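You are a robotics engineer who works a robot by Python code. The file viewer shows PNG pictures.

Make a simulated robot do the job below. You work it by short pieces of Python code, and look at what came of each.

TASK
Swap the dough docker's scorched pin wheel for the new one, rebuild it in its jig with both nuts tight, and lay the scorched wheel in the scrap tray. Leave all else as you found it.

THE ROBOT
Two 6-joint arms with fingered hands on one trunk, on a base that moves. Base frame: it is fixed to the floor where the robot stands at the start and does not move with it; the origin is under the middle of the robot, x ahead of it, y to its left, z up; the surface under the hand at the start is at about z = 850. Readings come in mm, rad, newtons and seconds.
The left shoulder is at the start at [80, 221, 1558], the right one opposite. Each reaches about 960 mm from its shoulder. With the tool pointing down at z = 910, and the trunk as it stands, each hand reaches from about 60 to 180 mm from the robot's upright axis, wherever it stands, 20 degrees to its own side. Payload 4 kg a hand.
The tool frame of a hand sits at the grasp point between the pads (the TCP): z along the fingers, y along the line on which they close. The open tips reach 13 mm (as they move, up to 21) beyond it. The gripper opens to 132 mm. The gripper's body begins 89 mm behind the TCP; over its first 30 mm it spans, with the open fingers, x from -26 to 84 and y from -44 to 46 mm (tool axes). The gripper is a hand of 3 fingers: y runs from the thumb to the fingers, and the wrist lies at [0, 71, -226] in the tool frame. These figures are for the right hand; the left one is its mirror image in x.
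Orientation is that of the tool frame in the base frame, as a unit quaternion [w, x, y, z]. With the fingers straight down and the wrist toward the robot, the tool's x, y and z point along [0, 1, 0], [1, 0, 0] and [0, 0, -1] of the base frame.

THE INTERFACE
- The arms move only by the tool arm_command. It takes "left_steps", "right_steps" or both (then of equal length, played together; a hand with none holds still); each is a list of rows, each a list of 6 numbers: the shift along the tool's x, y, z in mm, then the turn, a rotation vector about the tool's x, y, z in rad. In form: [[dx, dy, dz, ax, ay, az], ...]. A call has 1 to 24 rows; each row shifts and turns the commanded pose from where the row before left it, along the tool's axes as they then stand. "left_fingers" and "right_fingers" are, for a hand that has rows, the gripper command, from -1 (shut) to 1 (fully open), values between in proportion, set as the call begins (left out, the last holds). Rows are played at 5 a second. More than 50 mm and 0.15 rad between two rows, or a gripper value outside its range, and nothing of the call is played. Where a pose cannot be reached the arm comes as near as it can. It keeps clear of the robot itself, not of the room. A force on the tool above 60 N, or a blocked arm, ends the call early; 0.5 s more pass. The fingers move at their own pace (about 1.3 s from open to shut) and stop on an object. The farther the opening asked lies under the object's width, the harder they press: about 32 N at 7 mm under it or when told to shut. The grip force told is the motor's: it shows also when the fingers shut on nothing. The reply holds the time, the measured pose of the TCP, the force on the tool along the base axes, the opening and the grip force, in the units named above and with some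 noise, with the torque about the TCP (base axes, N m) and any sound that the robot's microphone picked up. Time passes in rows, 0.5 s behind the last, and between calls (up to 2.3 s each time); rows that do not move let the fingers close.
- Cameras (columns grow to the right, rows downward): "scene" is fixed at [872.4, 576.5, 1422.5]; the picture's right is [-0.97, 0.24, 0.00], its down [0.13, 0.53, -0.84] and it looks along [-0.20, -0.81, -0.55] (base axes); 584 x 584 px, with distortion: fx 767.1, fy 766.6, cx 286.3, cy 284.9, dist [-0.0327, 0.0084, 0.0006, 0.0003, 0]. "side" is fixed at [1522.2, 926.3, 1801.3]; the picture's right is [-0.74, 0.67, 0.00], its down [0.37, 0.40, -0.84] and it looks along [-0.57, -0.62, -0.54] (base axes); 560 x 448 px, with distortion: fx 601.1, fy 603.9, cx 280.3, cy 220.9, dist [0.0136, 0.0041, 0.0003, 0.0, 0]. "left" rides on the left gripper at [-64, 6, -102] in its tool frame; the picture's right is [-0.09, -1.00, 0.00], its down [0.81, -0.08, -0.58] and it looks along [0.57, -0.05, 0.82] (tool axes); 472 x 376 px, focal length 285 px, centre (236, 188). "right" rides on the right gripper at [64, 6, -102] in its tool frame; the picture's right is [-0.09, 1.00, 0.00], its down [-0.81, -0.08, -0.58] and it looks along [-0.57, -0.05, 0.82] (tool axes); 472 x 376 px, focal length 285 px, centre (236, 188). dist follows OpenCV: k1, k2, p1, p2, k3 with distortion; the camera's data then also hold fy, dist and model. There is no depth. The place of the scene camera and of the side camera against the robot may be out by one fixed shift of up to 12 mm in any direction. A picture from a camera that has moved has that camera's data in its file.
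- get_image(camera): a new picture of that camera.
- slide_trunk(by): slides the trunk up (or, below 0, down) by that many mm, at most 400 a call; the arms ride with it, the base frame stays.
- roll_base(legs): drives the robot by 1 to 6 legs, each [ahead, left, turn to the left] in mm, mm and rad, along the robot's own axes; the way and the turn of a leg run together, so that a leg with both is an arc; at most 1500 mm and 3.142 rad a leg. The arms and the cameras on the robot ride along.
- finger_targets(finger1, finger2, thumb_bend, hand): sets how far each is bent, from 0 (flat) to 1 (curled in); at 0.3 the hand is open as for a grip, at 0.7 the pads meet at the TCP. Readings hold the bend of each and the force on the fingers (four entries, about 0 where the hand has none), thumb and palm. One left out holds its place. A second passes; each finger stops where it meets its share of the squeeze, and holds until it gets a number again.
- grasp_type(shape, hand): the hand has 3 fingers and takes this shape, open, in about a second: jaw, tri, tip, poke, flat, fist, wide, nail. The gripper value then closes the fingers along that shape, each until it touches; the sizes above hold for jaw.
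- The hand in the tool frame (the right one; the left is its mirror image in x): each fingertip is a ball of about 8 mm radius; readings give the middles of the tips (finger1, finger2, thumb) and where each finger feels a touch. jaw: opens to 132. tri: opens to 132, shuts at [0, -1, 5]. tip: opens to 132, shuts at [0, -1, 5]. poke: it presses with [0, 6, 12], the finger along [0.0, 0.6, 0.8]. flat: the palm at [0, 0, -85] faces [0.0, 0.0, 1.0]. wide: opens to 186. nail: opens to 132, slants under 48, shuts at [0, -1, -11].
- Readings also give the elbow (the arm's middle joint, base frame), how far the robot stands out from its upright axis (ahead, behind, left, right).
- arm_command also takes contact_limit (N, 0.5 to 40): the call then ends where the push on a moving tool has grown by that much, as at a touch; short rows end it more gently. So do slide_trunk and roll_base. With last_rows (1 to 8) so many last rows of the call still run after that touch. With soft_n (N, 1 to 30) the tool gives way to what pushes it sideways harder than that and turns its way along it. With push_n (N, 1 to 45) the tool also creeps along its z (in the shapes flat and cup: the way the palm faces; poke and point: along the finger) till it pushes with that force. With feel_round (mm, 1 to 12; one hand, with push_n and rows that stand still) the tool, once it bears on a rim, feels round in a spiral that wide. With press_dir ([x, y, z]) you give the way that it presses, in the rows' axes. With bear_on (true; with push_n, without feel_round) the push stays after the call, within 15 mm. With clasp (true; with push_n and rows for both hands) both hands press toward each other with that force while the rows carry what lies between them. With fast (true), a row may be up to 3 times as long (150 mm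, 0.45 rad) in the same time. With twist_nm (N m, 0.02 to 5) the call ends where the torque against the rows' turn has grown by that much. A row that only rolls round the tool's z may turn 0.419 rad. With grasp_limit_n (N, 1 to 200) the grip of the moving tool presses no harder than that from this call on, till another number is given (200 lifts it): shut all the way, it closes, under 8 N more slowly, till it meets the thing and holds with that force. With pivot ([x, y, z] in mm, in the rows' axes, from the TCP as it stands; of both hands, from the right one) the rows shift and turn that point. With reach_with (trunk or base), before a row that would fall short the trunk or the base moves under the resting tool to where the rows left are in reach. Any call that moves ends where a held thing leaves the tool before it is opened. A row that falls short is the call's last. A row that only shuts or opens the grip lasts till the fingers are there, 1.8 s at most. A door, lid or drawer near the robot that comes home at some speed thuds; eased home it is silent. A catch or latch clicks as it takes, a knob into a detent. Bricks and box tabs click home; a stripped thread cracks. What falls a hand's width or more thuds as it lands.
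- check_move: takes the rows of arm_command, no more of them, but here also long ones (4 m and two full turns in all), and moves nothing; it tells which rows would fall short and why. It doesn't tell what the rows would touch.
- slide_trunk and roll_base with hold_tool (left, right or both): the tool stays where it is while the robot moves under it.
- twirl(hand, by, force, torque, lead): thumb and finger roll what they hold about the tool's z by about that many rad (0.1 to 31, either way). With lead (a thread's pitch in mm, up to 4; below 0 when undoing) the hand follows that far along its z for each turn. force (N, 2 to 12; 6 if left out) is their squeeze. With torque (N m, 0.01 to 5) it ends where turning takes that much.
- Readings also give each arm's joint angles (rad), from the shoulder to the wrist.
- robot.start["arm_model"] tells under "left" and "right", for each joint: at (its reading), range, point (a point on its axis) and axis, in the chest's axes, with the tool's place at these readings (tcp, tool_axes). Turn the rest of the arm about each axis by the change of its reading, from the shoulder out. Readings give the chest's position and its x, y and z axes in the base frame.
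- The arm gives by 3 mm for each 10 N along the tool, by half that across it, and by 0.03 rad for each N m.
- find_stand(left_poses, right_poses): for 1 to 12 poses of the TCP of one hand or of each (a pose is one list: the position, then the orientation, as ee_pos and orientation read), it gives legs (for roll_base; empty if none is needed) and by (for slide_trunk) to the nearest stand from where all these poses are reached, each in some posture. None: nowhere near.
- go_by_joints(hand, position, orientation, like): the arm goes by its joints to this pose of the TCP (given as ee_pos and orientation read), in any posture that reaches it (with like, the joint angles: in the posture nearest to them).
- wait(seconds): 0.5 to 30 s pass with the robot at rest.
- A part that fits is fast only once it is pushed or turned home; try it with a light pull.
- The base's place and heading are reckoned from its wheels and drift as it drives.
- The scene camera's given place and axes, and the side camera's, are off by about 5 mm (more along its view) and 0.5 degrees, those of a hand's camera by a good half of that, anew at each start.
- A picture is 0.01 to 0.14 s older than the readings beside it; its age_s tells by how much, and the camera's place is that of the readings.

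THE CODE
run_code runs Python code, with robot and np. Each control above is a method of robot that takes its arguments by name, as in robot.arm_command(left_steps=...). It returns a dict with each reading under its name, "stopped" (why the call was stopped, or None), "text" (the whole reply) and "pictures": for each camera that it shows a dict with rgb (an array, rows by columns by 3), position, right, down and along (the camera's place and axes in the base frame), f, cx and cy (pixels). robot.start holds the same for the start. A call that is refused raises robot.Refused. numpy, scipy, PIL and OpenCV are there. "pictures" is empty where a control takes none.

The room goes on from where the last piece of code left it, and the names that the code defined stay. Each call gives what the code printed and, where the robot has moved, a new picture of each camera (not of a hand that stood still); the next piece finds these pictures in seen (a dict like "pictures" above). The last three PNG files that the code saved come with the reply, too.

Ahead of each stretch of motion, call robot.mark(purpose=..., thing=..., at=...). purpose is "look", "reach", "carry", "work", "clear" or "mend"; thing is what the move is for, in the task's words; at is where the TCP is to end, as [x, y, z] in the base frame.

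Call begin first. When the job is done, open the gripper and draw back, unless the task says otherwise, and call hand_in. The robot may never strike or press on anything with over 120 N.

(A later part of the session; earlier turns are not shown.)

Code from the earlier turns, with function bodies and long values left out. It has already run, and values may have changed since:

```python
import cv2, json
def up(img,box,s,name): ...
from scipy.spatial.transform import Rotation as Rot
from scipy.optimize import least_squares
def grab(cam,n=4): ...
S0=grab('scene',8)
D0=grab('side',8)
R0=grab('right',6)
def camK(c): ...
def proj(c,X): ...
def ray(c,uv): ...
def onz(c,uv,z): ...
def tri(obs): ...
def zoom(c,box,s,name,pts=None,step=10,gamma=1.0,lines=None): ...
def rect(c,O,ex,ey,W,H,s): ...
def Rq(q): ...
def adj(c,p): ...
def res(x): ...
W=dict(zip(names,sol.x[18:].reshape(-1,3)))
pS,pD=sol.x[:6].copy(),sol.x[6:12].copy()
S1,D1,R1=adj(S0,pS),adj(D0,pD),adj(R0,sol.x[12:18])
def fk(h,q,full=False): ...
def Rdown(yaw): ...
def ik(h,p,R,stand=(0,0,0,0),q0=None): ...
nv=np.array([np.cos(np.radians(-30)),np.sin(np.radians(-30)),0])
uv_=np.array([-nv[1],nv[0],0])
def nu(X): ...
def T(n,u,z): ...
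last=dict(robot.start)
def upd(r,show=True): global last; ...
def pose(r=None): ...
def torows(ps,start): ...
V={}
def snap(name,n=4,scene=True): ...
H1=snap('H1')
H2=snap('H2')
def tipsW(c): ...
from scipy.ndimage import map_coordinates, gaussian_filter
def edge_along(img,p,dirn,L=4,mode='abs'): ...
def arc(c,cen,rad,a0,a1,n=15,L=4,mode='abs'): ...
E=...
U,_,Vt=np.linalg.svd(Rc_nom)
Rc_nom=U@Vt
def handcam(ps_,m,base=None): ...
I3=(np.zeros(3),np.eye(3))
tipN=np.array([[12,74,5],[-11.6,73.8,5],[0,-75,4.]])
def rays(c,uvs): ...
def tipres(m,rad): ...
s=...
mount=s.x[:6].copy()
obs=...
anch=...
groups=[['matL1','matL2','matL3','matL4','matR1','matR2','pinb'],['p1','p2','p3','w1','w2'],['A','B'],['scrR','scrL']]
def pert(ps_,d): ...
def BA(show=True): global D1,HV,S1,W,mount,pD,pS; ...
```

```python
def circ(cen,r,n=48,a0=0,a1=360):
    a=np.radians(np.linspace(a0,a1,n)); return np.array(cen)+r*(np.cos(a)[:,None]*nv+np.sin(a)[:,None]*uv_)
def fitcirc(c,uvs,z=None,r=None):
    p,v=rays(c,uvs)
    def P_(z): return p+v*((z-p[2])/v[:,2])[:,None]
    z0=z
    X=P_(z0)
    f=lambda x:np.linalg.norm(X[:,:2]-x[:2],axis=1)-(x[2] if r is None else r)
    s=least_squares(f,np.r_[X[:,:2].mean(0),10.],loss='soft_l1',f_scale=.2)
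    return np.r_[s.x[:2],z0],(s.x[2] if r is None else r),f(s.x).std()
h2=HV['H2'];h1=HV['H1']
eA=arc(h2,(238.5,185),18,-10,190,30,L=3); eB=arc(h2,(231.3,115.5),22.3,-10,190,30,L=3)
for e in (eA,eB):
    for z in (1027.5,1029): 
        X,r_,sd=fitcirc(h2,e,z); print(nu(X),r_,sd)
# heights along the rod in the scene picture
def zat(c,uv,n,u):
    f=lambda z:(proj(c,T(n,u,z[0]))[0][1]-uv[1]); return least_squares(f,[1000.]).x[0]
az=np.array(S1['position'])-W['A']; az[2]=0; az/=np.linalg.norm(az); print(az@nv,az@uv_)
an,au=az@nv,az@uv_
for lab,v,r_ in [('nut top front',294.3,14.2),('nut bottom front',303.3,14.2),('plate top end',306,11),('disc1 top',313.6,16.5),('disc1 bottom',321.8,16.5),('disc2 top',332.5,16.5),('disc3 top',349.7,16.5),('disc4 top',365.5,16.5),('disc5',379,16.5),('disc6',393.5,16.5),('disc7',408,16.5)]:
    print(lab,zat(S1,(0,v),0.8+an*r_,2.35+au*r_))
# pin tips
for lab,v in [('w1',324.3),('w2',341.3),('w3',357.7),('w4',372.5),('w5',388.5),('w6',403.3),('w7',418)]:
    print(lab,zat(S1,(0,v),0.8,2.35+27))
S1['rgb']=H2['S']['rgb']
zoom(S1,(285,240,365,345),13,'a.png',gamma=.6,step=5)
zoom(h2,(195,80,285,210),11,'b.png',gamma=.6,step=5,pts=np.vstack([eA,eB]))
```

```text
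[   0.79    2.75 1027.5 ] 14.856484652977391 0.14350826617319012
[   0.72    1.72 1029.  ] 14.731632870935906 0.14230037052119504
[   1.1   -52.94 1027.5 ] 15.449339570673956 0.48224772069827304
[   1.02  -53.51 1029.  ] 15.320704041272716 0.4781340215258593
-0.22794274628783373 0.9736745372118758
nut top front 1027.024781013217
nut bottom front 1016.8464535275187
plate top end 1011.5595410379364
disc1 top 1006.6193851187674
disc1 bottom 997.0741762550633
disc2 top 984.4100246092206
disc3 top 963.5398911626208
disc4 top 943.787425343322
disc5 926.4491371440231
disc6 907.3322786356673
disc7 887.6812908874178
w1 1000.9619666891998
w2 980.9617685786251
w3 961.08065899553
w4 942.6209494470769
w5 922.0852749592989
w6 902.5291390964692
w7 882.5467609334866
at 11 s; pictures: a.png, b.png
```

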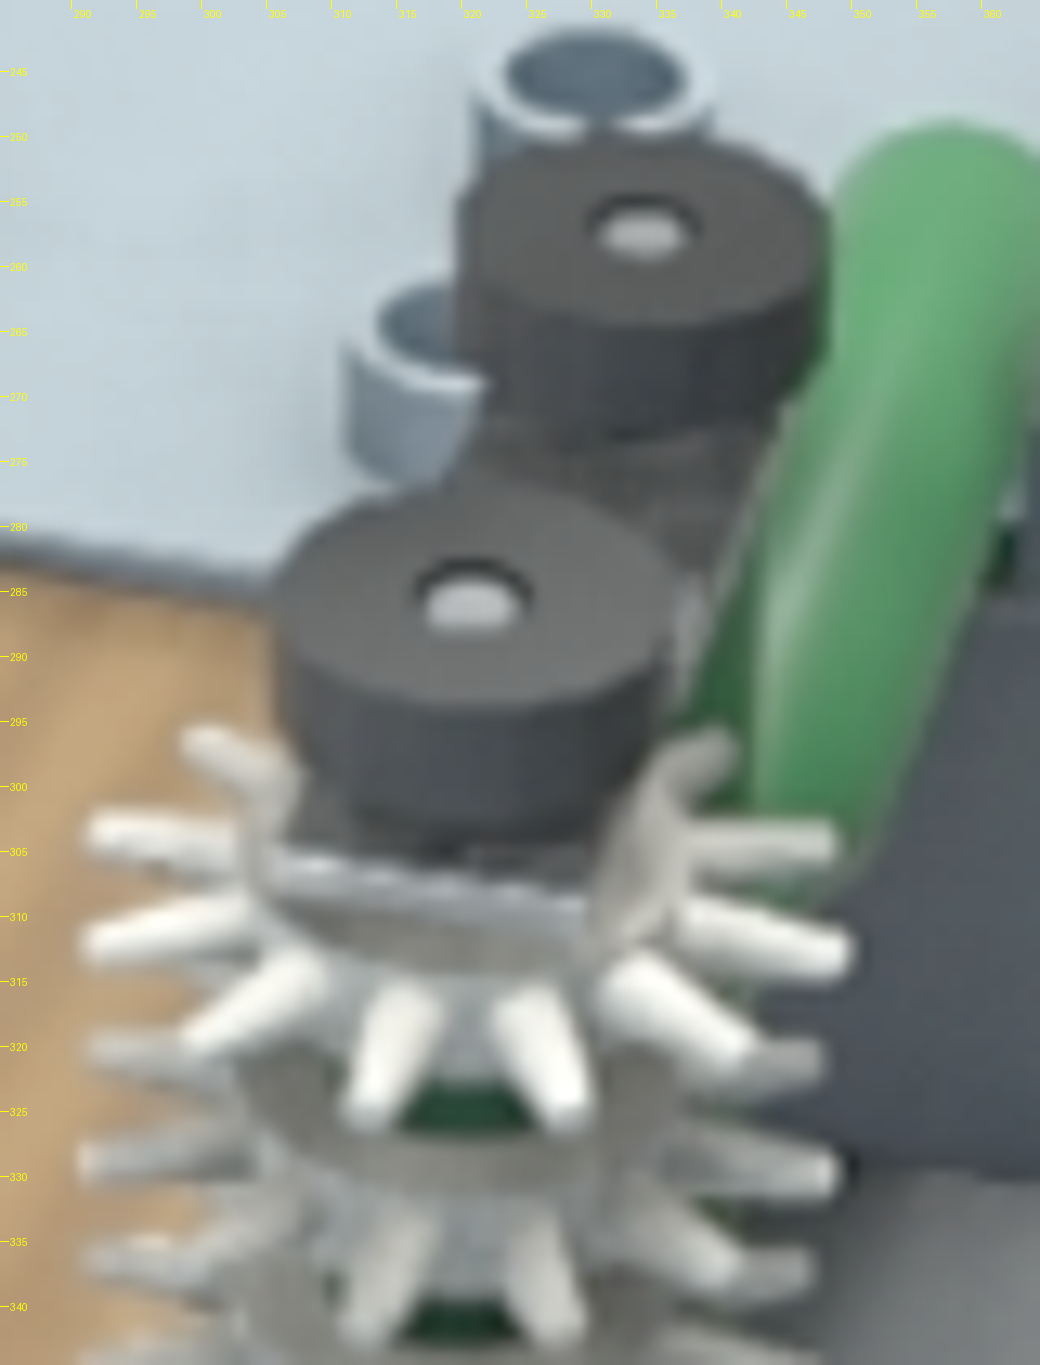

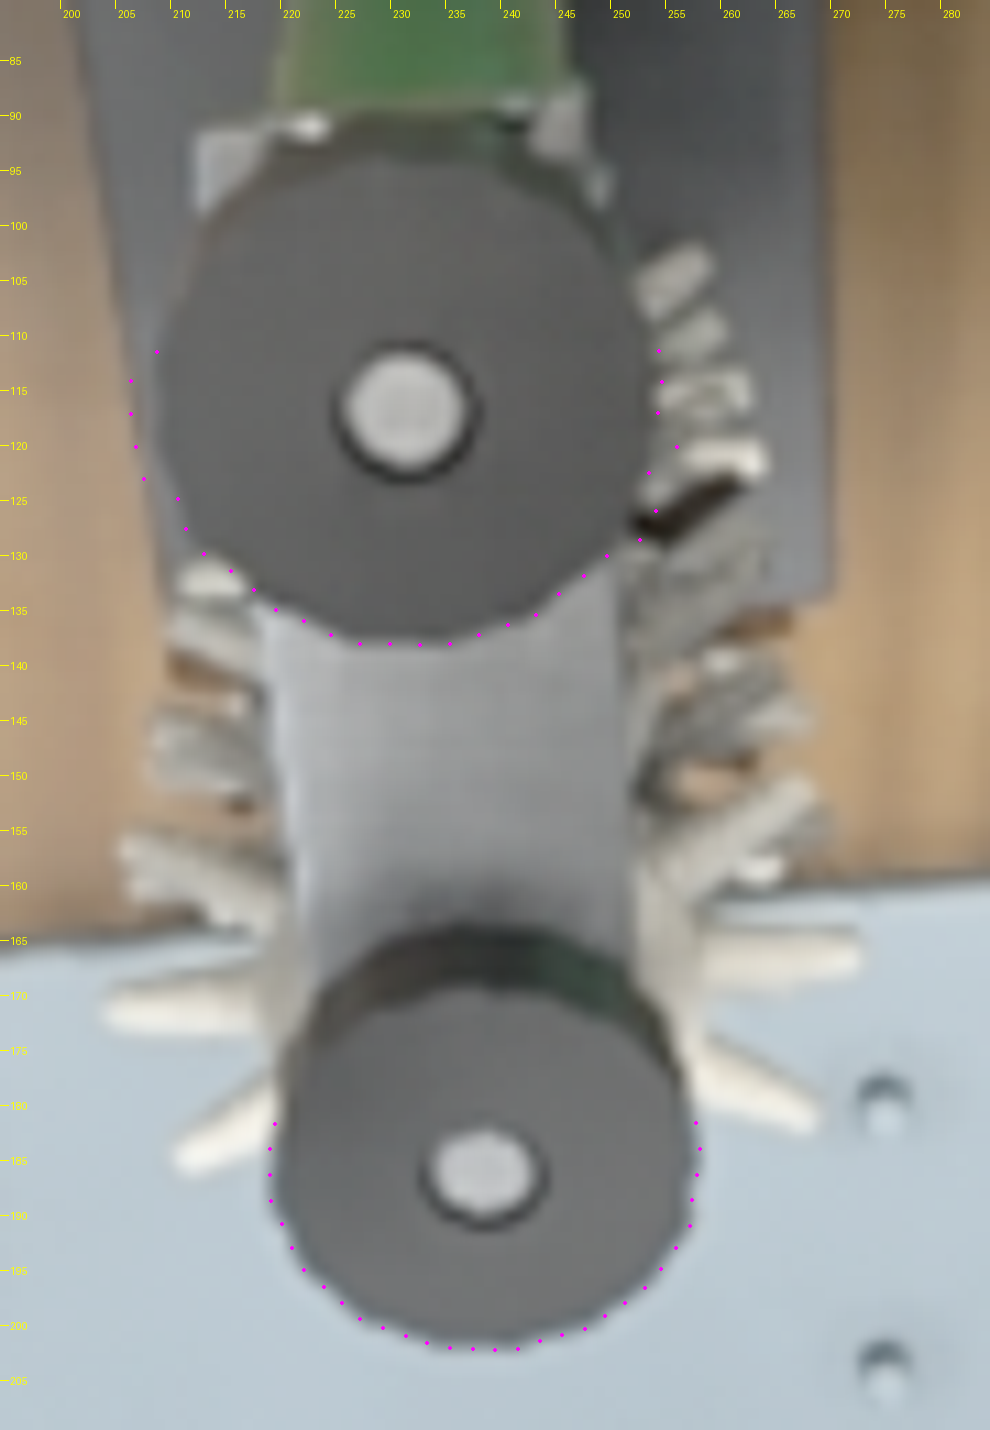

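```python
from scipy.spatial.transform import Slerp
def gv(w): return float(np.clip(2*w/132-1,-1,1))
CMD=[pose()[0].copy(),pose()[1].copy()]
CMD[0]=T(-3.14,-52.6,1102.3)
def sync():
    CMD[0],CMD[1]=pose()
def path(way,R1=None,vmax=35,nmin=2,blend=0,amax=0.13,ease=True):
    P_=np.array([CMD[0]]+[np.array(w,float) for w in way])
    seg=np.linalg.norm(np.diff(P_,axis=0),axis=1); L=seg.sum(); cs=np.r_[0,np.cumsum(seg)]
    t=np.linspace(0,L,400); Q=np.stack([np.interp(t,cs,P_[:,k]) for k in range(3)],1)
    if blend and L>0:
        w=max(1,int(blend/L*400)); 
        pad=np.vstack([2*Q[0]-Q[w:0:-1],Q,2*Q[-1]-Q[-2:-w-2:-1]]); k=np.ones(2*w+1)/(2*w+1)
        Q=np.stack([np.convolve(pad[:,j],k,'valid') for j in range(3)],1)
    R1=CMD[1] if R1 is None else R1
    ang=np.linalg.norm(Rot.from_matrix(CMD[1].T@R1).as_rotvec())
    k=1.3 if ease else 1
    N=int(min(24,max(nmin,np.ceil(k*L/vmax),np.ceil(k*ang/amax))))
    s=np.arange(1,N+1)/N
    if ease: s=0.4*s+0.6*(3*s*s-2*s**3)
    sl=Slerp([0,1],Rot.from_matrix([CMD[1],R1]))
    return [(np.array([np.interp(x*399,np.arange(400),Q[:,j]) for j in range(3)]),sl(min(x,1)).as_matrix()) for x in s]
def play(ps,w=None,show=True,**kw):
    rows=torows(ps,CMD)
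    if w is not None: kw['right_fingers']=gv(w)
    r=robot.arm_command(right_steps=rows,**kw); upd(r,show)
    special=any(k in kw for k in('push_n','soft_n'))
    if r['stopped'] or special: sync()
    else: CMD[0],CMD[1]=ps[-1][0].copy(),ps[-1][1].copy()
    if show: print('   meas-cmd',nu(pose()[0])-nu(CMD[0]),'tips',r['right_fingertips'],'ff',r['right_finger forces'],'chest z',r['chest position'][2])
    ex=[l for l in r['text'].split('\n') if not l.startswith(('left_','right_','time_s','trunk travel','robot x','stands','chest'))]
    if ex: print('   ',ex)
    return r
def go(way,R1=None,w=None,vmax=35,nmin=2,blend=0,ease=True,**kw):
    if np.ndim(way[0])==0: way=[way]
    return play(path(way,R1,vmax,nmin,blend,ease=ease),w,**kw)
def mark(p,t,at): robot.mark(purpose=p,thing=t,at=[float(round(x,1)) for x in at])
An,Au,Bn,Bu=0.8,2.35,1.1,-52.65
mark('reach','handle-side nut',T(Bn,Bu,1033))
r=go(T(Bn,Bu,1058),Rdown(150),w=46,nmin=6)
H3=snap('H3')
h=handcam(H3['pose'],mount,H3)
zoom(h,(130,60,350,300),5,'a.png',pts=proj(h,np.vstack([W['A'],W['B'],tipsW(H3),circ(T(Bn,Bu,1028),15)])),gamma=.7)
```

```text
t 12.8 nu [   2.38  -51.51 1057.6 ] yaw 150.1 tilt [ 0.  -0.2] F [-0.5, 1.4, 0.1] T [-0.06, 0.03, 0.01] w 41.9 g 0.1 stop: None
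   meas-cmd [ 1.28  1.14 -0.4 ] tips [[12.2, 27.6, 4.5], [-11.9, 28.7, 4.1], [0.3, -26.1, 2.9]] ff [0.0, 0.0, 0.1, 0.1, 0.0, 0.0] chest z 1483.9
    ["right joints allow a turn about the tool's z of: [0.349, -0.698]"]
at 13 s; pictures: scene, right, side, a.png
```

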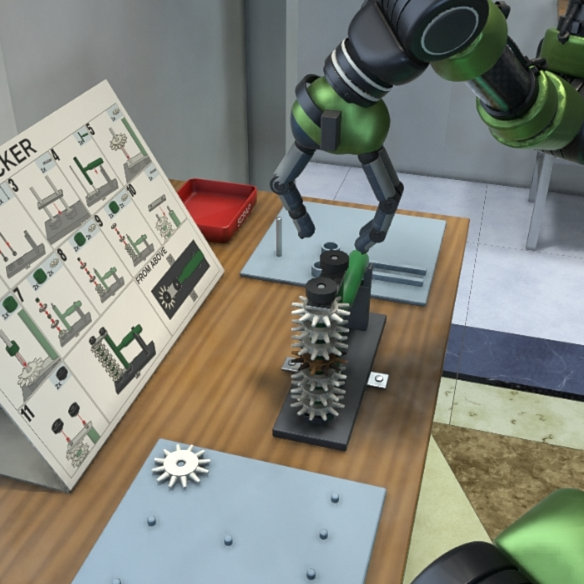

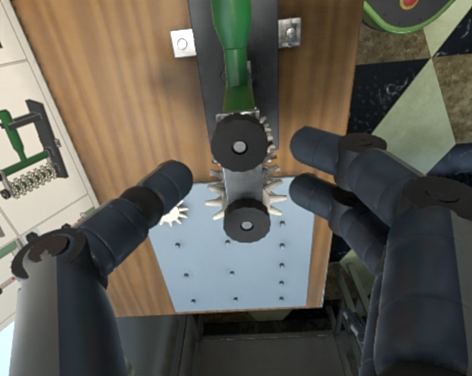

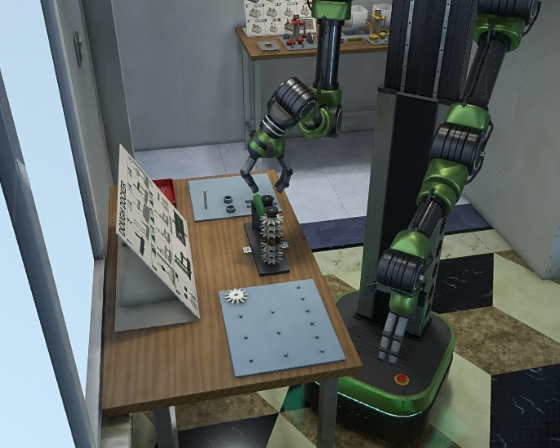

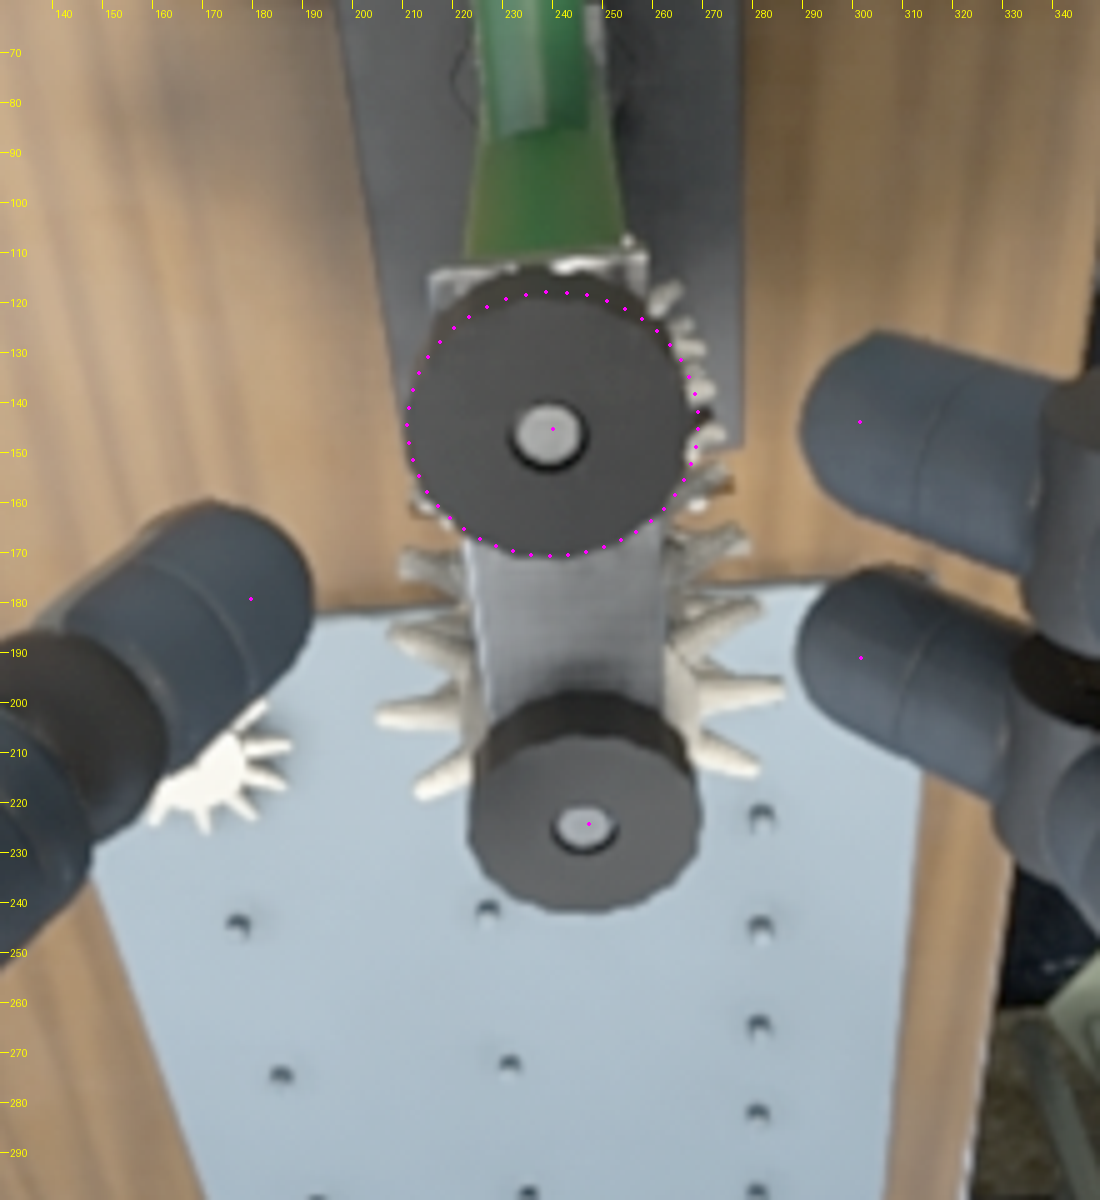

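```python
E3=[(0,arc(H3,(306.5,144.5),17,110,250)),(1,arc(H3,(304.5,189),15.5,110,250)),(2,arc(H3,(174,178),18,-100,50))]
def fitball(c,e,rad,x0):
    p,v=rays(c,e)
    s=least_squares(lambda X:np.linalg.norm(np.cross(X-p,v),axis=1)-rad,x0); return s.x,s.fun.std()
c0=handcam(I3,mount)
for (i,e),rad in zip(E3,(7.87,7.87,9)): print(fitball(c0,e,rad,H3['tips'][i]),H3['tips'][i])
for (i,e),rad in zip(E[:3],(7.87,7.87,9)): print(fitball(c0,e,rad,H2['tips'][i]),H2['tips'][i])
sc=adj(S0,pS); sc['rgb']=H3['S']['rgb']
zoom(sc,(265,165,415,275),9,'a.png',pts=proj(sc,tipsW(H3)),gamma=.6)
zoom(H3,(130,100,360,240),6,'b.png',pts=np.vstack([e for _,e in E3]),gamma=.6)
print(last['right_bend'])
```

```text
(array([10.82, 30.74,  5.77]), np.float64(0.05082948656680472)) [12.2 27.6  4.5]
(array([-11.55,  30.57,   4.3 ]), np.float64(0.0768638391335533)) [-11.9  28.7   4.1]
(array([  0.66, -29.27,   2.07]), np.float64(0.08006419495393685)) [  0.3 -26.1   2.9]
(array([13.19, 72.02,  1.79]), np.float64(0.04953092986508325)) [12.  74.1  5.1]
(array([-14.4 ,  76.41,   9.49]), np.float64(0.08156857502211533)) [-11.2  73.6   4.9]
(array([  0.99, -74.02,   2.33]), np.float64(0.0885620320005111)) [ -0.3 -75.1   3.8]
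[0.58, 0.58, 0.58]
at 13 s; pictures: a.png, b.png
```

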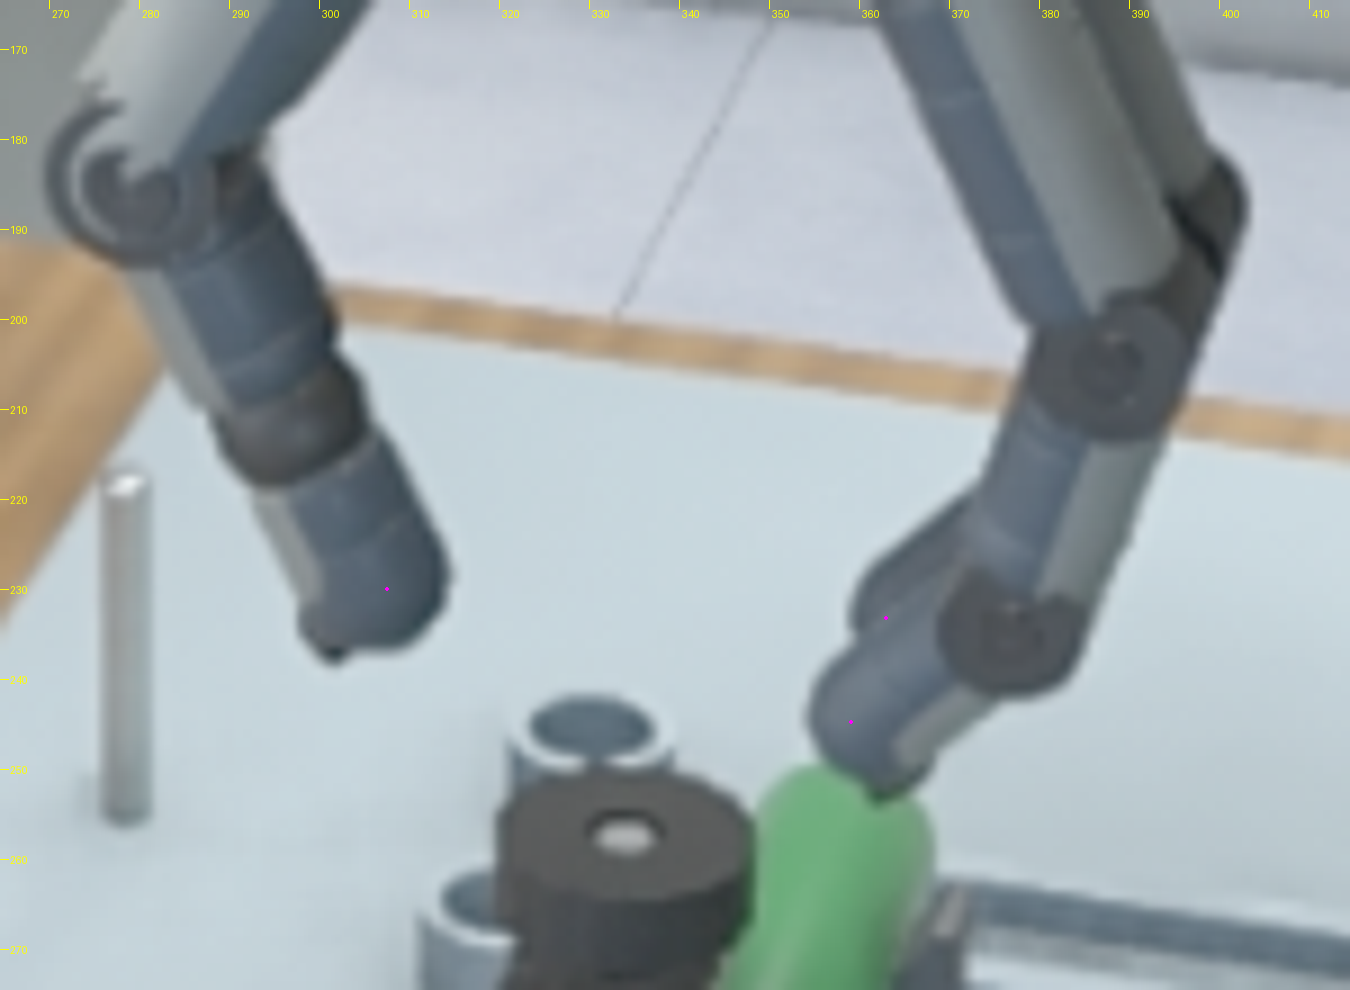

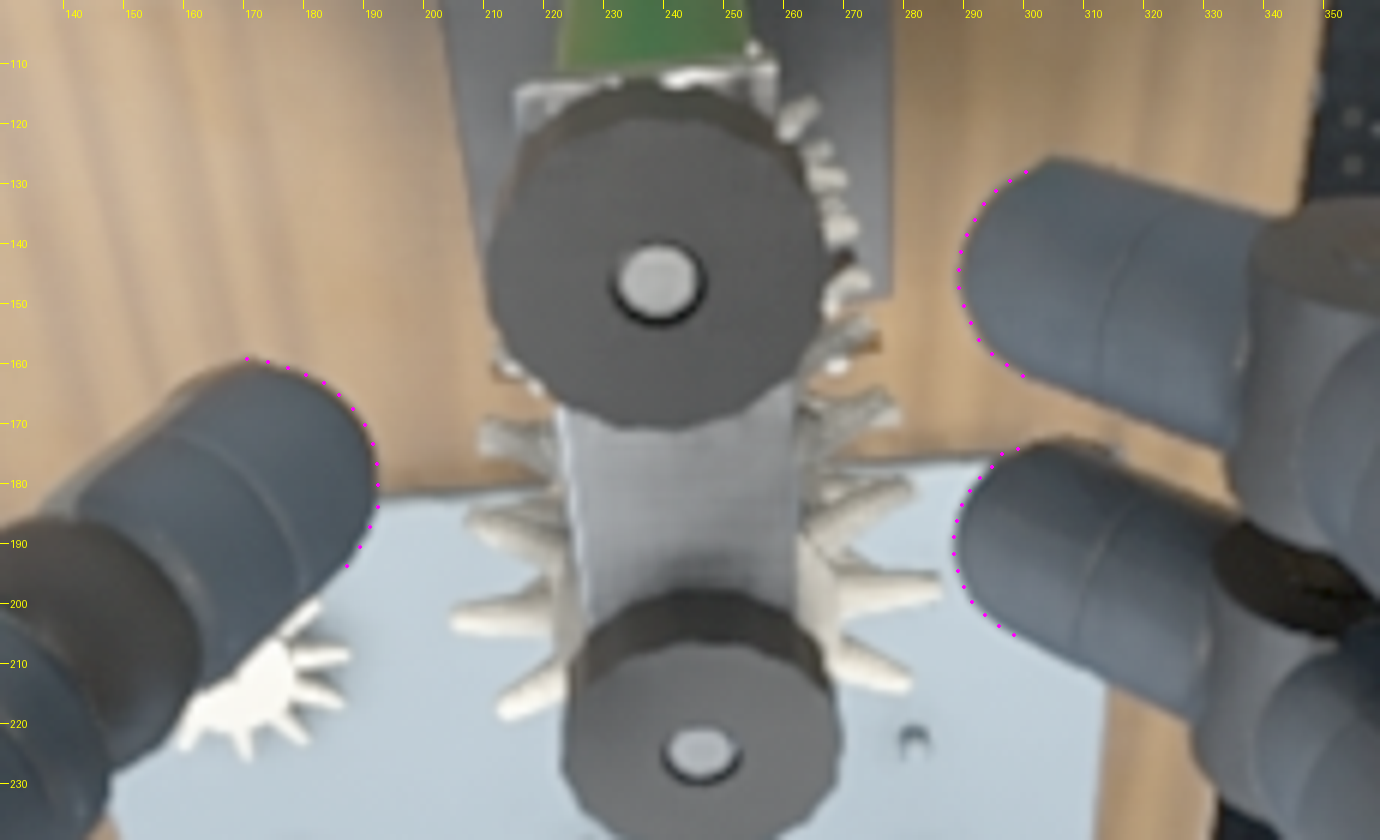

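```python
dO=np.array([[0,.1,1],[0,.1,1],[0,-.3,.95]]); dT=np.array([[0,-.75,.66],[0,-.75,.66],[0,.45,.89]])
tip3=np.array([[11.8,28.1,4.3],[-11.8,28.1,4.3],[0,-26.1,2.9]])
tipN=np.array([[11.8,73.9,5],[-11.8,73.9,5],[0,-75,4.]])
def tipres2(m,rad,dl):
    c=handcam(I3,m); r=[]
    for EE,tp,dd in((E[:3],tipN,dO),(E3,tip3,dT)):
        for i,e in EE:
            p,v=rays(c,e); r+=list(np.linalg.norm(np.cross(tp[i]-dl[i//2]*dd[i]-p,v),axis=1)-rad[i//2])
    return np.array(r)
s=least_squares(lambda x:np.r_[tipres2(x[:6],x[6:8],x[8:])/0.5,x[:3]/2.5,x[3:6]/0.006],np.r_[np.zeros(6),8,9,2,2],x_scale=[1,1,1,1e-3,1e-3,1e-3,1,1,1,1])
print(s.x[:3],np.degrees(s.x[3:6]),s.x[6:],tipres2(s.x[:6],s.x[6:8],s.x[8:]).std())
print(last['text'])
```

```text
[ 3.3   0.83 -3.48] [ 0.4  -0.24 -0.24] [8.22 9.05 4.74 4.63] 0.26916522634583206
time_s: 12.8
left_ee_pos: [672.0, 393.9, 867.1]
left_orientation: [0.0, 0.586, 0.81, -0.001]
left_ft_force: [-0.5, 0.0, -0.2]
left_torque: [-0.01, 0.04, -0.01]
left_width: 132.2
left_finger_force: 0.1
left_shape: jaw
left_bend: [0.3, 0.3, 0.3]
left_finger forces: [0.1, 0.0, 0.0, 0.0, 0.0, 0.1]
left_fingertips: [[-11.4, 73.7, 5.0], [11.8, 73.2, 5.5], [0.4, -75.3, 3.8]]
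left_joint angles: [0.0, 0.675, 0.0, 0.649, 0.0, -2.021, 0.002]
left_elbow: [431.9, 312.2, 1212.1]
right_ee_pos: [675.8, -45.8, 1057.6]
right_orientation: [-0.001, -0.501, 0.866, -0.001]
right_ft_force: [-0.5, 1.4, 0.1]
right_torque: [-0.06, 0.03, 0.01]
right_width: 41.9
right_finger_force: 0.1
right_shape: tip
right_bend: [0.58, 0.58, 0.58]
right_finger forces: [0.0, 0.0, 0.1, 0.1, 0.0, 0.0]
right_fingertips: [[12.2, 27.6, 4.5], [-11.9, 28.7, 4.1], [0.3, -26.1, 2.9]]
right_joint angles: [-0.223, 0.019, 0.0, 2.192, -0.614, -1.777, -2.344]
right_elbow: [352.3, -164.7, 1110.9]
right joints allow a turn about the tool's z of: [0.349, -0.698]
trunk travel left (down, up): [-736.0, 104.0]
robot x, y, heading: [169.6, -2.9, 0.316]
stands out: [725.0, 290.0, 293.0, 306.0]
chest position: [175.3, -1.8, 1483.9]
chest axes: [[0.9501, 0.312, -0.0027], [-0.312, 0.9501, -0.0001], [0.0025, 0.001, 1.0]]
at 13 s; pictures: none, as the robot has not moved
```

```python
H3b=snap('H3b')
d=np.abs(H3b['rgb'].astype(float)-H3['rgb']).mean(2); print(d.mean(),d.max(),H3b['age_s'],H3['age_s'])
for c in (H3,H3b):
    p,R=c['pose']; K,d_,Rc,pc=camK(c); print(R.T@(pc-p))
E3b=[(0,arc(H3b,(306.5,144.5),17,110,250,L=6)),(1,arc(H3b,(304.5,189),15.5,110,250,L=6)),(2,arc(H3b,(174,178),18,-100,50,L=6))]
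for (i,e),rad in zip(E3b,(7.87,7.87,9)): print(fitball(c0,e,rad,H3['tips'][i]))
zoom(H3b,(130,100,360,240),6,'b.png',pts=np.vstack([e for _,e in E3]),gamma=.6)
```

```text
4.907147794206034 13.666666666666666 0.121 0.121
[  65.35    7.38 -101.13]
[  65.35    7.38 -101.13]
(array([10.75, 30.76,  5.9 ]), np.float64(0.049223607687639066))
(array([-11.44,  30.55,   4.15]), np.float64(0.08381689707736789))
(array([  0.59, -29.3 ,   2.18]), np.float64(0.07892881281175908))
at 13 s; pictures: b.png
```

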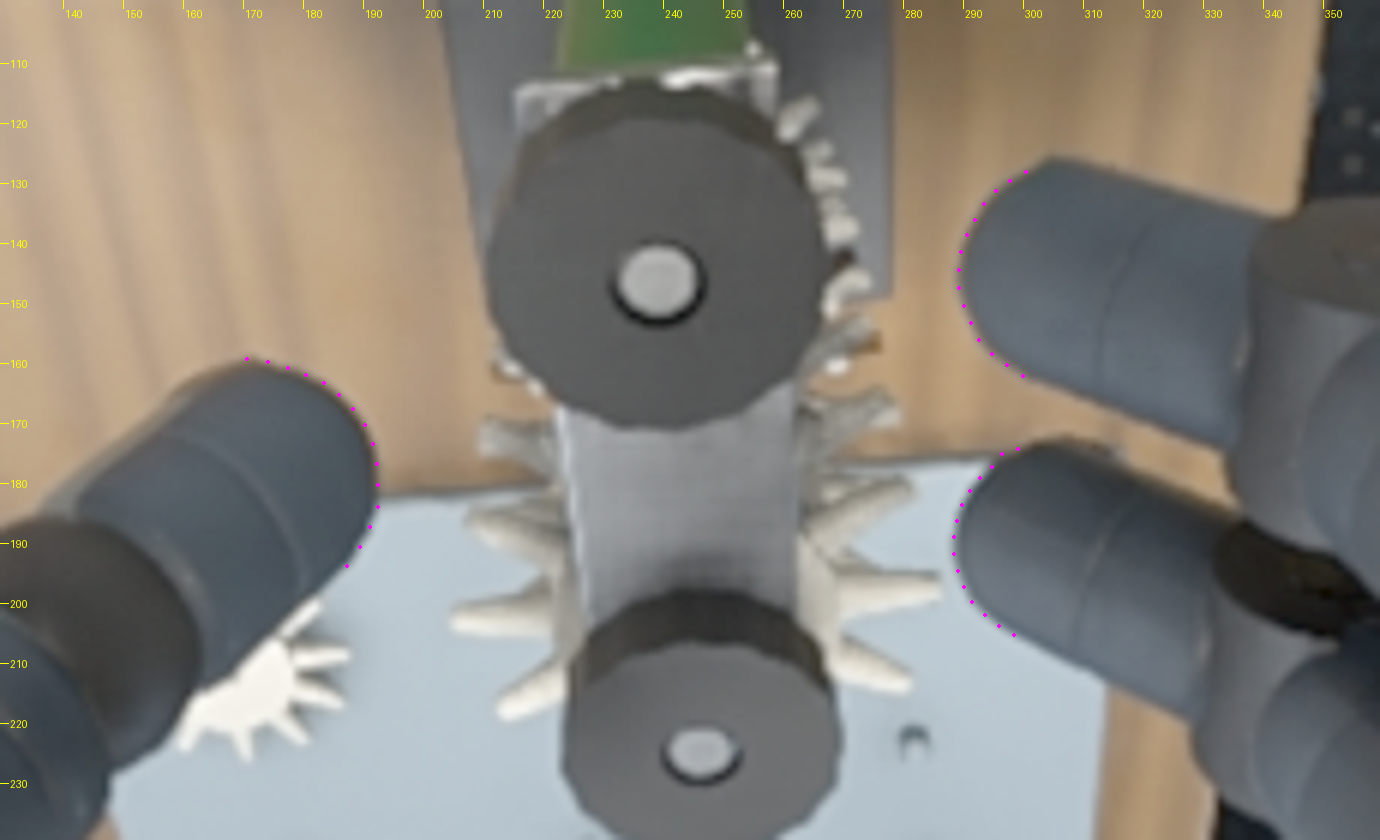

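```python
def settle(t=0.5,show=True):
    r=upd(robot.wait(seconds=t),show)
    if show: print('   meas-cmd',nu(pose()[0])-nu(CMD[0]),'tips',r['right_fingertips'],r['right_bend'],'ff',r['right_finger forces'])
    return r
r=settle()
H3b=snap('H3b')
E3b=[(0,arc(H3b,(302,144.5),17,110,250,L=8)),(1,arc(H3b,(300,189),15.5,110,250,L=8)),(2,arc(H3b,(178,178),18,-100,50,L=8))]
for (i,e),rad in zip(E3b,(7.87,7.87,9)): print(fitball(c0,e,rad,H3['tips'][i]))
zoom(H3b,(130,100,360,240),6,'b.png',pts=np.vstack([e for _,e in E3b]),gamma=.6)
```

```text
t 13.3 nu [   2.3   -51.79 1057.5 ] yaw 150.1 tilt [ 0.1 -0.1] F [0.3, 0.3, 0.7] T [0.03, 0.01, -0.02] w 45.6 g 0.2 stop: None
   meas-cmd [ 1.2   0.86 -0.5 ] tips [[12.1, 30.1, 5.3], [-11.5, 30.6, 4.9], [0.5, -32.3, 4.1]] [0.56, 0.56, 0.56] ff [0.0, 0.0, 0.0, 0.1, 0.0, 0.0]
(array([10.22, 31.01,  7.97]), np.float64(0.042135567686898814))
(array([-12.12,  30.75,   5.92]), np.float64(0.10437609054926276))
(array([ -2.96, -32.95,   8.81]), np.float64(0.11335782015778506))
at 13 s; pictures: scene, right, side, b.png
```

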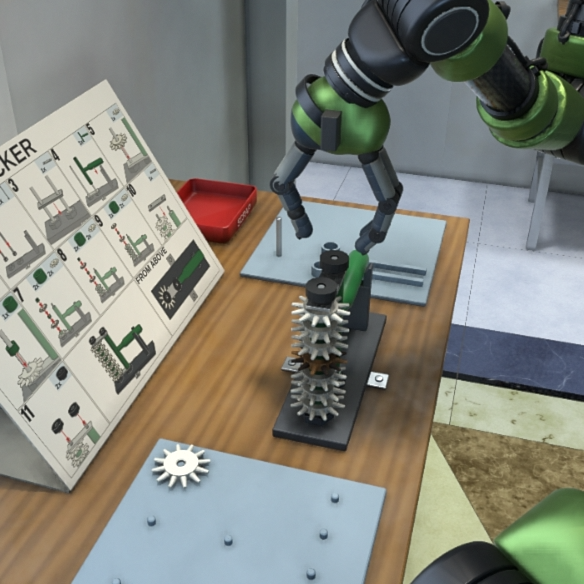

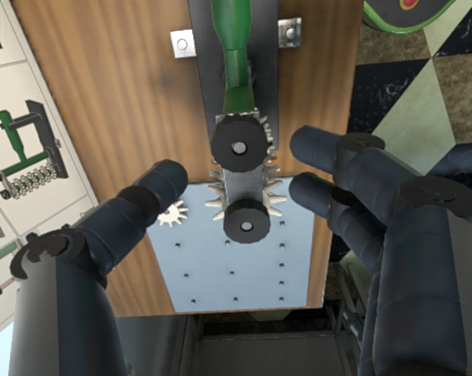

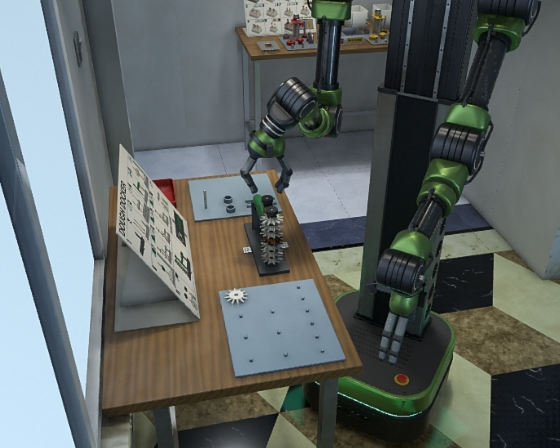

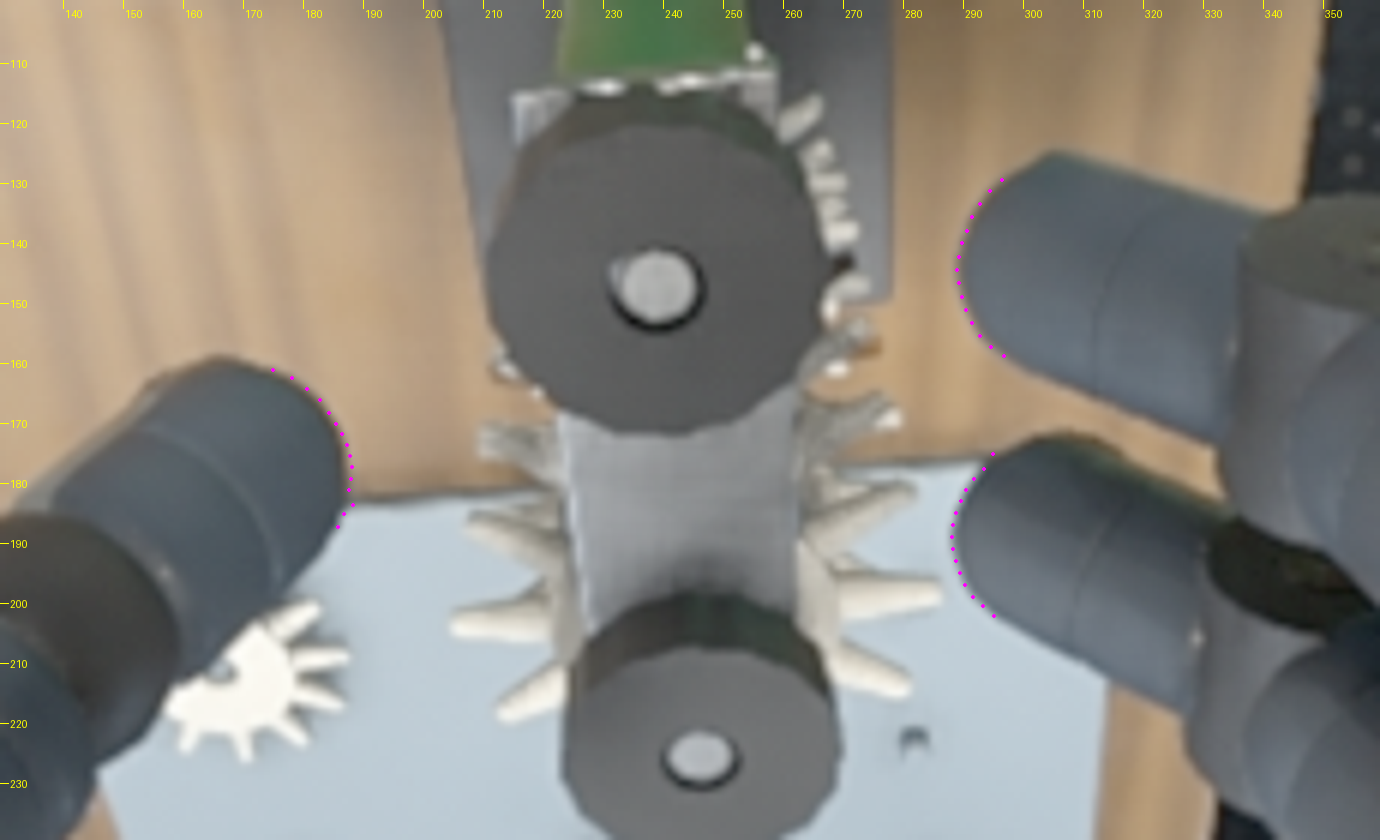

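```python
tip3=np.array([[11.8,30.6,5.0],[-11.8,30.6,5.0],[0,-31.9,4.0]])
E3=[(0,arc(H3b,(306,144),17,110,250)),(1,arc(H3b,(304,188.5),15.5,110,250)),(2,arc(H3b,(170,177.5),18,-90,30))]
def tipres(m,rad): return tipres2(m,rad,(0,0))
def blob(c,uv,rad,sign=1):
    img=c['rgb'].astype(float); 
    e=arc(c,uv,rad,0,345,24,L=max(1.5,rad*.35),mode=-sign)
    (cx,cy),(a,b),ang=cv2.fitEllipse(e.astype(np.float32)); return (cx,cy),(a,b)
print(blob(H3b,(239,147),6.3),blob(H3b,(246,225.3),4.6),blob(H2,(231.3,116.7),5),blob(H2,(238.5,186.1),4),blob(H1,(232.9,85.1),4),blob(H1,(238.3,142.7),3.2))
for k,c,uv,r_ in [('B','H3b',(239,147),6.3),('A','H3b',(246,225.3),4.6),('B','H2',(231.3,116.7),5),('A','H2',(238.5,186.1),4),('B','H1',(232.9,85.1),4),('A','H1',(238.3,142.7),3.2)]:
    obs[k][c]=blob(V[c],uv,r_)[0]
obs['p1']['H3b']=(281.4,224.2)
BA()
zoom(HV['H3b'],(160,0,340,330),4.5,'b.png',pts=proj(HV['H3b'],np.array(list(W.values()))[:14]),gamma=.7)
```

```text
((239.1937255859375, 147.27745056152344), (11.110017776489258, 11.864725112915039)) ((246.26025390625, 225.56285095214844), (7.424563884735107, 9.74097728729248)) ((231.3873291015625, 116.80631256103516), (9.379449844360352, 9.835338592529297)) ((238.45033264160156, 186.07044982910156), (6.851361274719238, 8.360884666442871)) ((233.10787963867188, 85.15608215332031), (7.574724197387695, 7.66503381729126)) ((238.4720458984375, 142.8238983154297), (5.894460201263428, 6.437675952911377))
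cost 90.73804166997425 280
[[ 6.36  9.34  1.47 -0.21  0.17  0.39]
 [ 2.84  6.64 -4.81  0.13  0.24  0.06]
 [ 3.43 -0.99 -1.54 -0.06  0.14 -0.36]] [7.88 8.97]
[[ 0.71  0.29  0.17  0.06 -0.06 -0.04]
 [ 0.06 -0.34 -0.02 -0.01 -0.04 -0.02]
 [-0.43 -0.03 -0.04 -0.06  0.22  0.1 ]]
A [   0.98    2.66 1027.49] [0.5 0.6 0.7]
B [   1.16  -52.24 1027.65] [0.4 0.4 0.7]
new [110.56 112.79 869.69] [1.1 1.1 1.4]
scrR [-50.28 -81.56 859.08] [0.7 0.8 1.6]
scrL [ 52.7  -81.16 858.93] [0.8 0.9 1.6]
matL1 [149.02  78.68 860.42] [1.2 1.1 1.4]
matL2 [-87.46  80.1  860.4 ] [0.8 1.1 1.4]
matL3 [151.04 357.16 860.68] [2.  2.1 1.5]
matL4 [-87.06 357.36 860.5 ] [1.6 2.3 1.5]
p1 [-43.2  108.25 866.53] [0.9 1.1 1.4]
p2 [-43.13 151.78 866.57] [1.  1.3 1.4]
p3 [-42.97 195.26 866.46] [1.1 1.4 1.4]
w1 [ 36.17 182.16 866.4 ] [1.1 1.3 1.4]
w2 [110.73 181.73 866.5 ] [1.3 1.4 1.4]
pin [ 136.89 -309.15  921.21] [1.7 3.7 2.3]
pinb [ 137.18 -309.72  860.52] [1.6 2.4 1.5]
matR1 [ 174.79 -249.04  860.47] [1.4 2.2 1.5]
matR2 [ 173.54 -487.44  860.47] [2.2 3.7 1.5]
at 13 s; pictures: b.png
```

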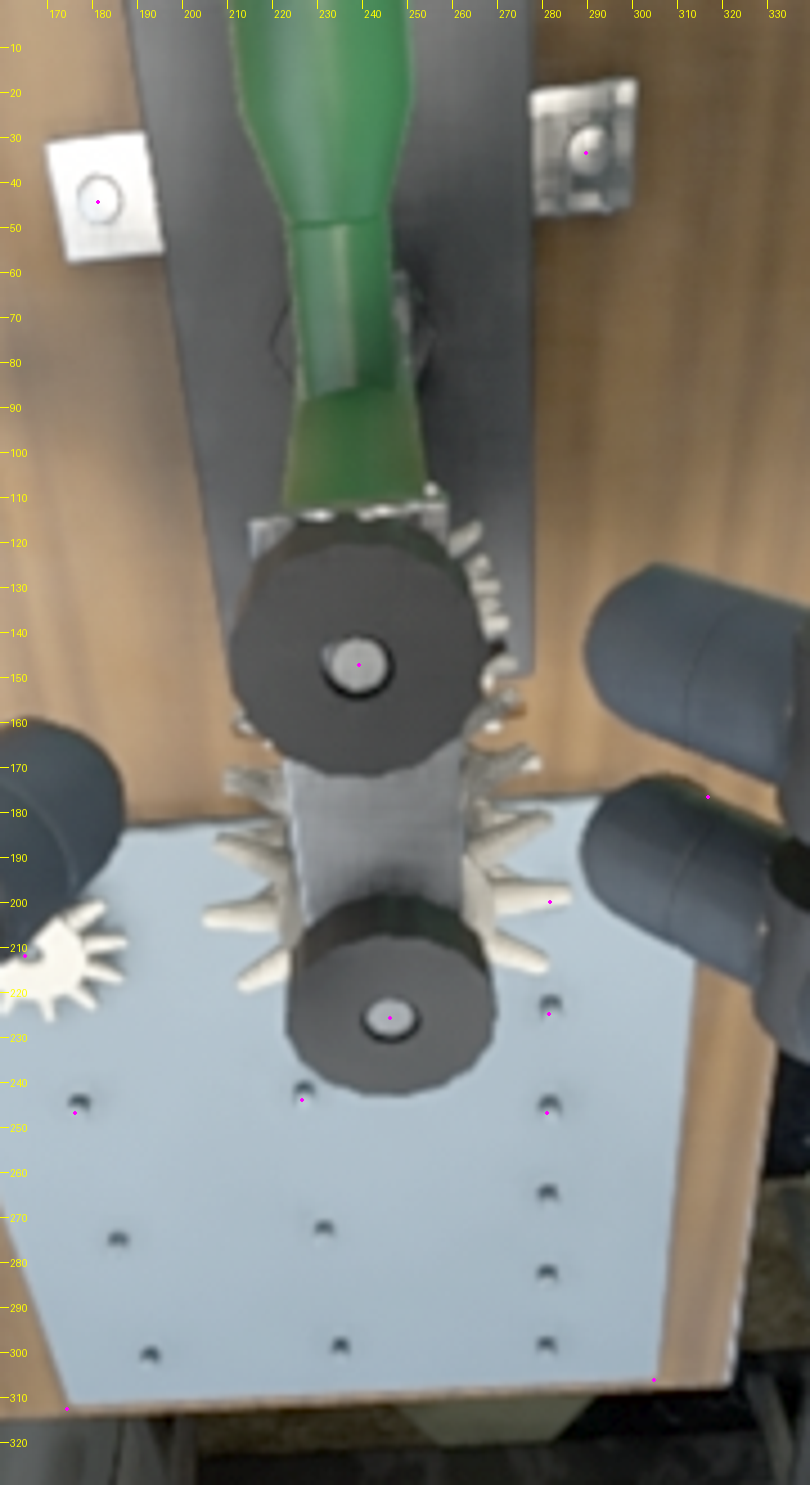

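```python
print(tipres(mount,[7.88,8.97]))
for k,o in obs.items():
    print(k,{c:(proj(HV[c],W[k])[0]-np.array(uv)).round(1).tolist() for c,uv in o.items()})
```

```text
[ 0.21  0.14  0.07  0.11  0.05  0.01 -0.05 -0.11 -0.18 -0.18 -0.24 -0.25
 -0.15 -0.09 -0.04 -0.36 -0.22 -0.14 -0.05  0.04  0.13  0.1   0.04  0.05
  0.03  0.02  0.04  0.01  0.08  0.24  0.39  0.08  0.   -0.05  0.01 -0.04
 -0.07  0.05  0.01  0.02 -0.   -0.07 -0.14 -0.16 -0.1   0.18  0.07  0.11
  0.17  0.05  0.07  0.09  0.14 -0.   -0.1  -0.05 -0.09 -0.1  -0.21 -0.3
 -0.23 -0.21 -0.22 -0.08 -0.04 -0.09  0.03  0.14  0.03 -0.01  0.01 -0.03
  0.19  0.16  0.09 -0.08 -0.19 -0.13 -0.06 -0.03  0.02  0.05  0.02  0.08
  0.03 -0.09 -0.13 -0.1   0.15 -0.06]
A {'S': [0.1, -0.0], 'D': [-0.1, -0.0], 'H1': [-0.1, 0.0], 'H2': [0.0, -0.1], 'H3b': [-0.0, 0.1]}
B {'S': [0.2, 0.1], 'D': [0.2, 0.1], 'H1': [-0.1, 0.1], 'H2': [-0.1, -0.1], 'H3b': [-0.0, -0.0]}
new {'S': [-0.1, -0.1], 'D': [0.1, 0.2], 'H1': [-0.1, -0.0], 'H2': [0.3, -0.0]}
scrR {'S': [-0.1, 0.2], 'D': [-0.1, -0.2], 'H1': [0.2, 0.3], 'H2': [-0.1, -0.4]}
scrL {'D': [-0.1, -0.6], 'H1': [-0.1, -0.0], 'H2': [0.1, 0.1]}
matL1 {'S': [0.2, 0.1], 'D': [0.1, -0.1], 'H1': [-0.2, 0.0], 'H2': [-0.2, 0.2]}
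matL2 {'S': [0.0, -0.1], 'D': [-0.2, 0.1], 'H1': [0.1, -0.1], 'H2': [0.0, 0.2]}
matL3 {'D': [-0.1, 0.4], 'H1': [0.1, -0.1], 'H2': [0.1, -0.2]}
matL4 {'D': [0.5, -0.1], 'H1': [-0.1, -0.2], 'H2': [-0.2, 0.1]}
p1 {'S': [-0.2, -0.0], 'D': [-0.1, 0.1], 'H1': [0.1, 0.3], 'H2': [-0.1, 0.1], 'H3b': [0.3, -24.3]}
p2 {'S': [-0.2, 0.0], 'D': [-0.1, 0.0], 'H1': [0.2, 0.1], 'H2': [0.1, -0.3]}
p3 {'S': [-0.0, 0.0], 'D': [-0.2, -0.1], 'H1': [0.1, -0.1], 'H2': [0.0, 0.1]}
w1 {'S': [0.1, -0.0], 'D': [-0.0, -0.1], 'H1': [-0.1, 0.1], 'H2': [-0.0, 0.1]}
w2 {'S': [0.1, 0.1], 'D': [0.0, -0.1], 'H1': [-0.1, -0.0], 'H2': [-0.1, 0.1]}
pin {'S': [0.0, -0.1], 'D': [0.0, 0.3]}
pinb {'S': [0.1, 0.0], 'D': [-0.2, 0.1]}
matR1 {'S': [-0.1, -0.1], 'D': [0.2, 0.0]}
matR2 {'S': [-0.1, 0.0], 'D': [0.1, -0.2]}
at 13 s; pictures: none, as the robot has not moved
```

```python
obs['p2']['H3b']=obs['p1'].pop('H3b'); BA(False)
An,Au,_=nu(W['A']); Bn,Bu,_=nu(W['B']); print(nu(W['A']),nu(W['B']),nu(W['p1']),nu(W['matL1']),mount)
OFF=np.array([1.1,0.8,-0.4])   # measured minus commanded (n,u,z) near the bolts
def Tc(n,u,z): return T(n-OFF[0],u-OFF[1],z-OFF[2])
mark('reach','handle-side nut',T(Bn+1.3,Bu,1028))
r=go(Tc(Bn+1.3,Bu,1028),nmin=4)
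def hold(n=1,w=None,**kw): return play([(CMD[0].copy(),CMD[1].copy())]*n,w,**kw)
r=hold(2,w=0,grasp_limit_n=20)
G1=snap('G1')
h=handcam(G1['pose'],mount,G1)
zoom(h,(160,90,340,280),6,'a.png',pts=proj(h,np.vstack([W['A'],W['B'],tipsW(G1)])),gamma=.7)
zoom(G1['S'],(280,220,390,330),9,'b.png',gamma=.6)
```

```text
[   0.99    2.7  1027.53] [   1.15  -52.23 1027.68] [-43.36 108.01 866.27] [149.01  78.68 860.27] [ 3.47 -0.99 -1.47 -0.    0.   -0.01]
t 14.5 nu [   0.73  -54.66 1027.6 ] yaw 150.0 tilt [ 0.  -0.2] F [-0.8, 1.0, -0.7] T [0.0, 0.0, -0.03] w 45.6 g 0.1 stop: None
   meas-cmd [-0.62 -1.63 -0.8 ] tips [[12.1, 30.1, 5.3], [-11.5, 30.6, 4.9], [0.5, -32.3, 4.1]] ff [0.0, 0.1, 0.1, 0.0, 0.0, 0.0] chest z 1483.9
    ["right joints allow a turn about the tool's z of: [0.524, -0.698]"]
t 16.4 nu [   0.69  -54.8  1027.2 ] yaw 150.0 tilt [ 0.  -0.2] F [-0.3, 0.9, 0.1] T [0.02, 0.05, -0.03] w 22.7 g 13.6 stop: None
   meas-cmd [-0.66 -1.77 -1.2 ] tips [[11.7, 16.7, 5.3], [-11.6, 20.1, 5.6], [-0.9, -19.8, 2.7]] ff [5.2, 8.1, 0.1, 0.0, 12.8, 0.0] chest z 1483.9
    ["right joints allow a turn about the tool's z of: [0.524, -0.698]"]
at 16 s; pictures: scene, right, side, a.png, b.png
```

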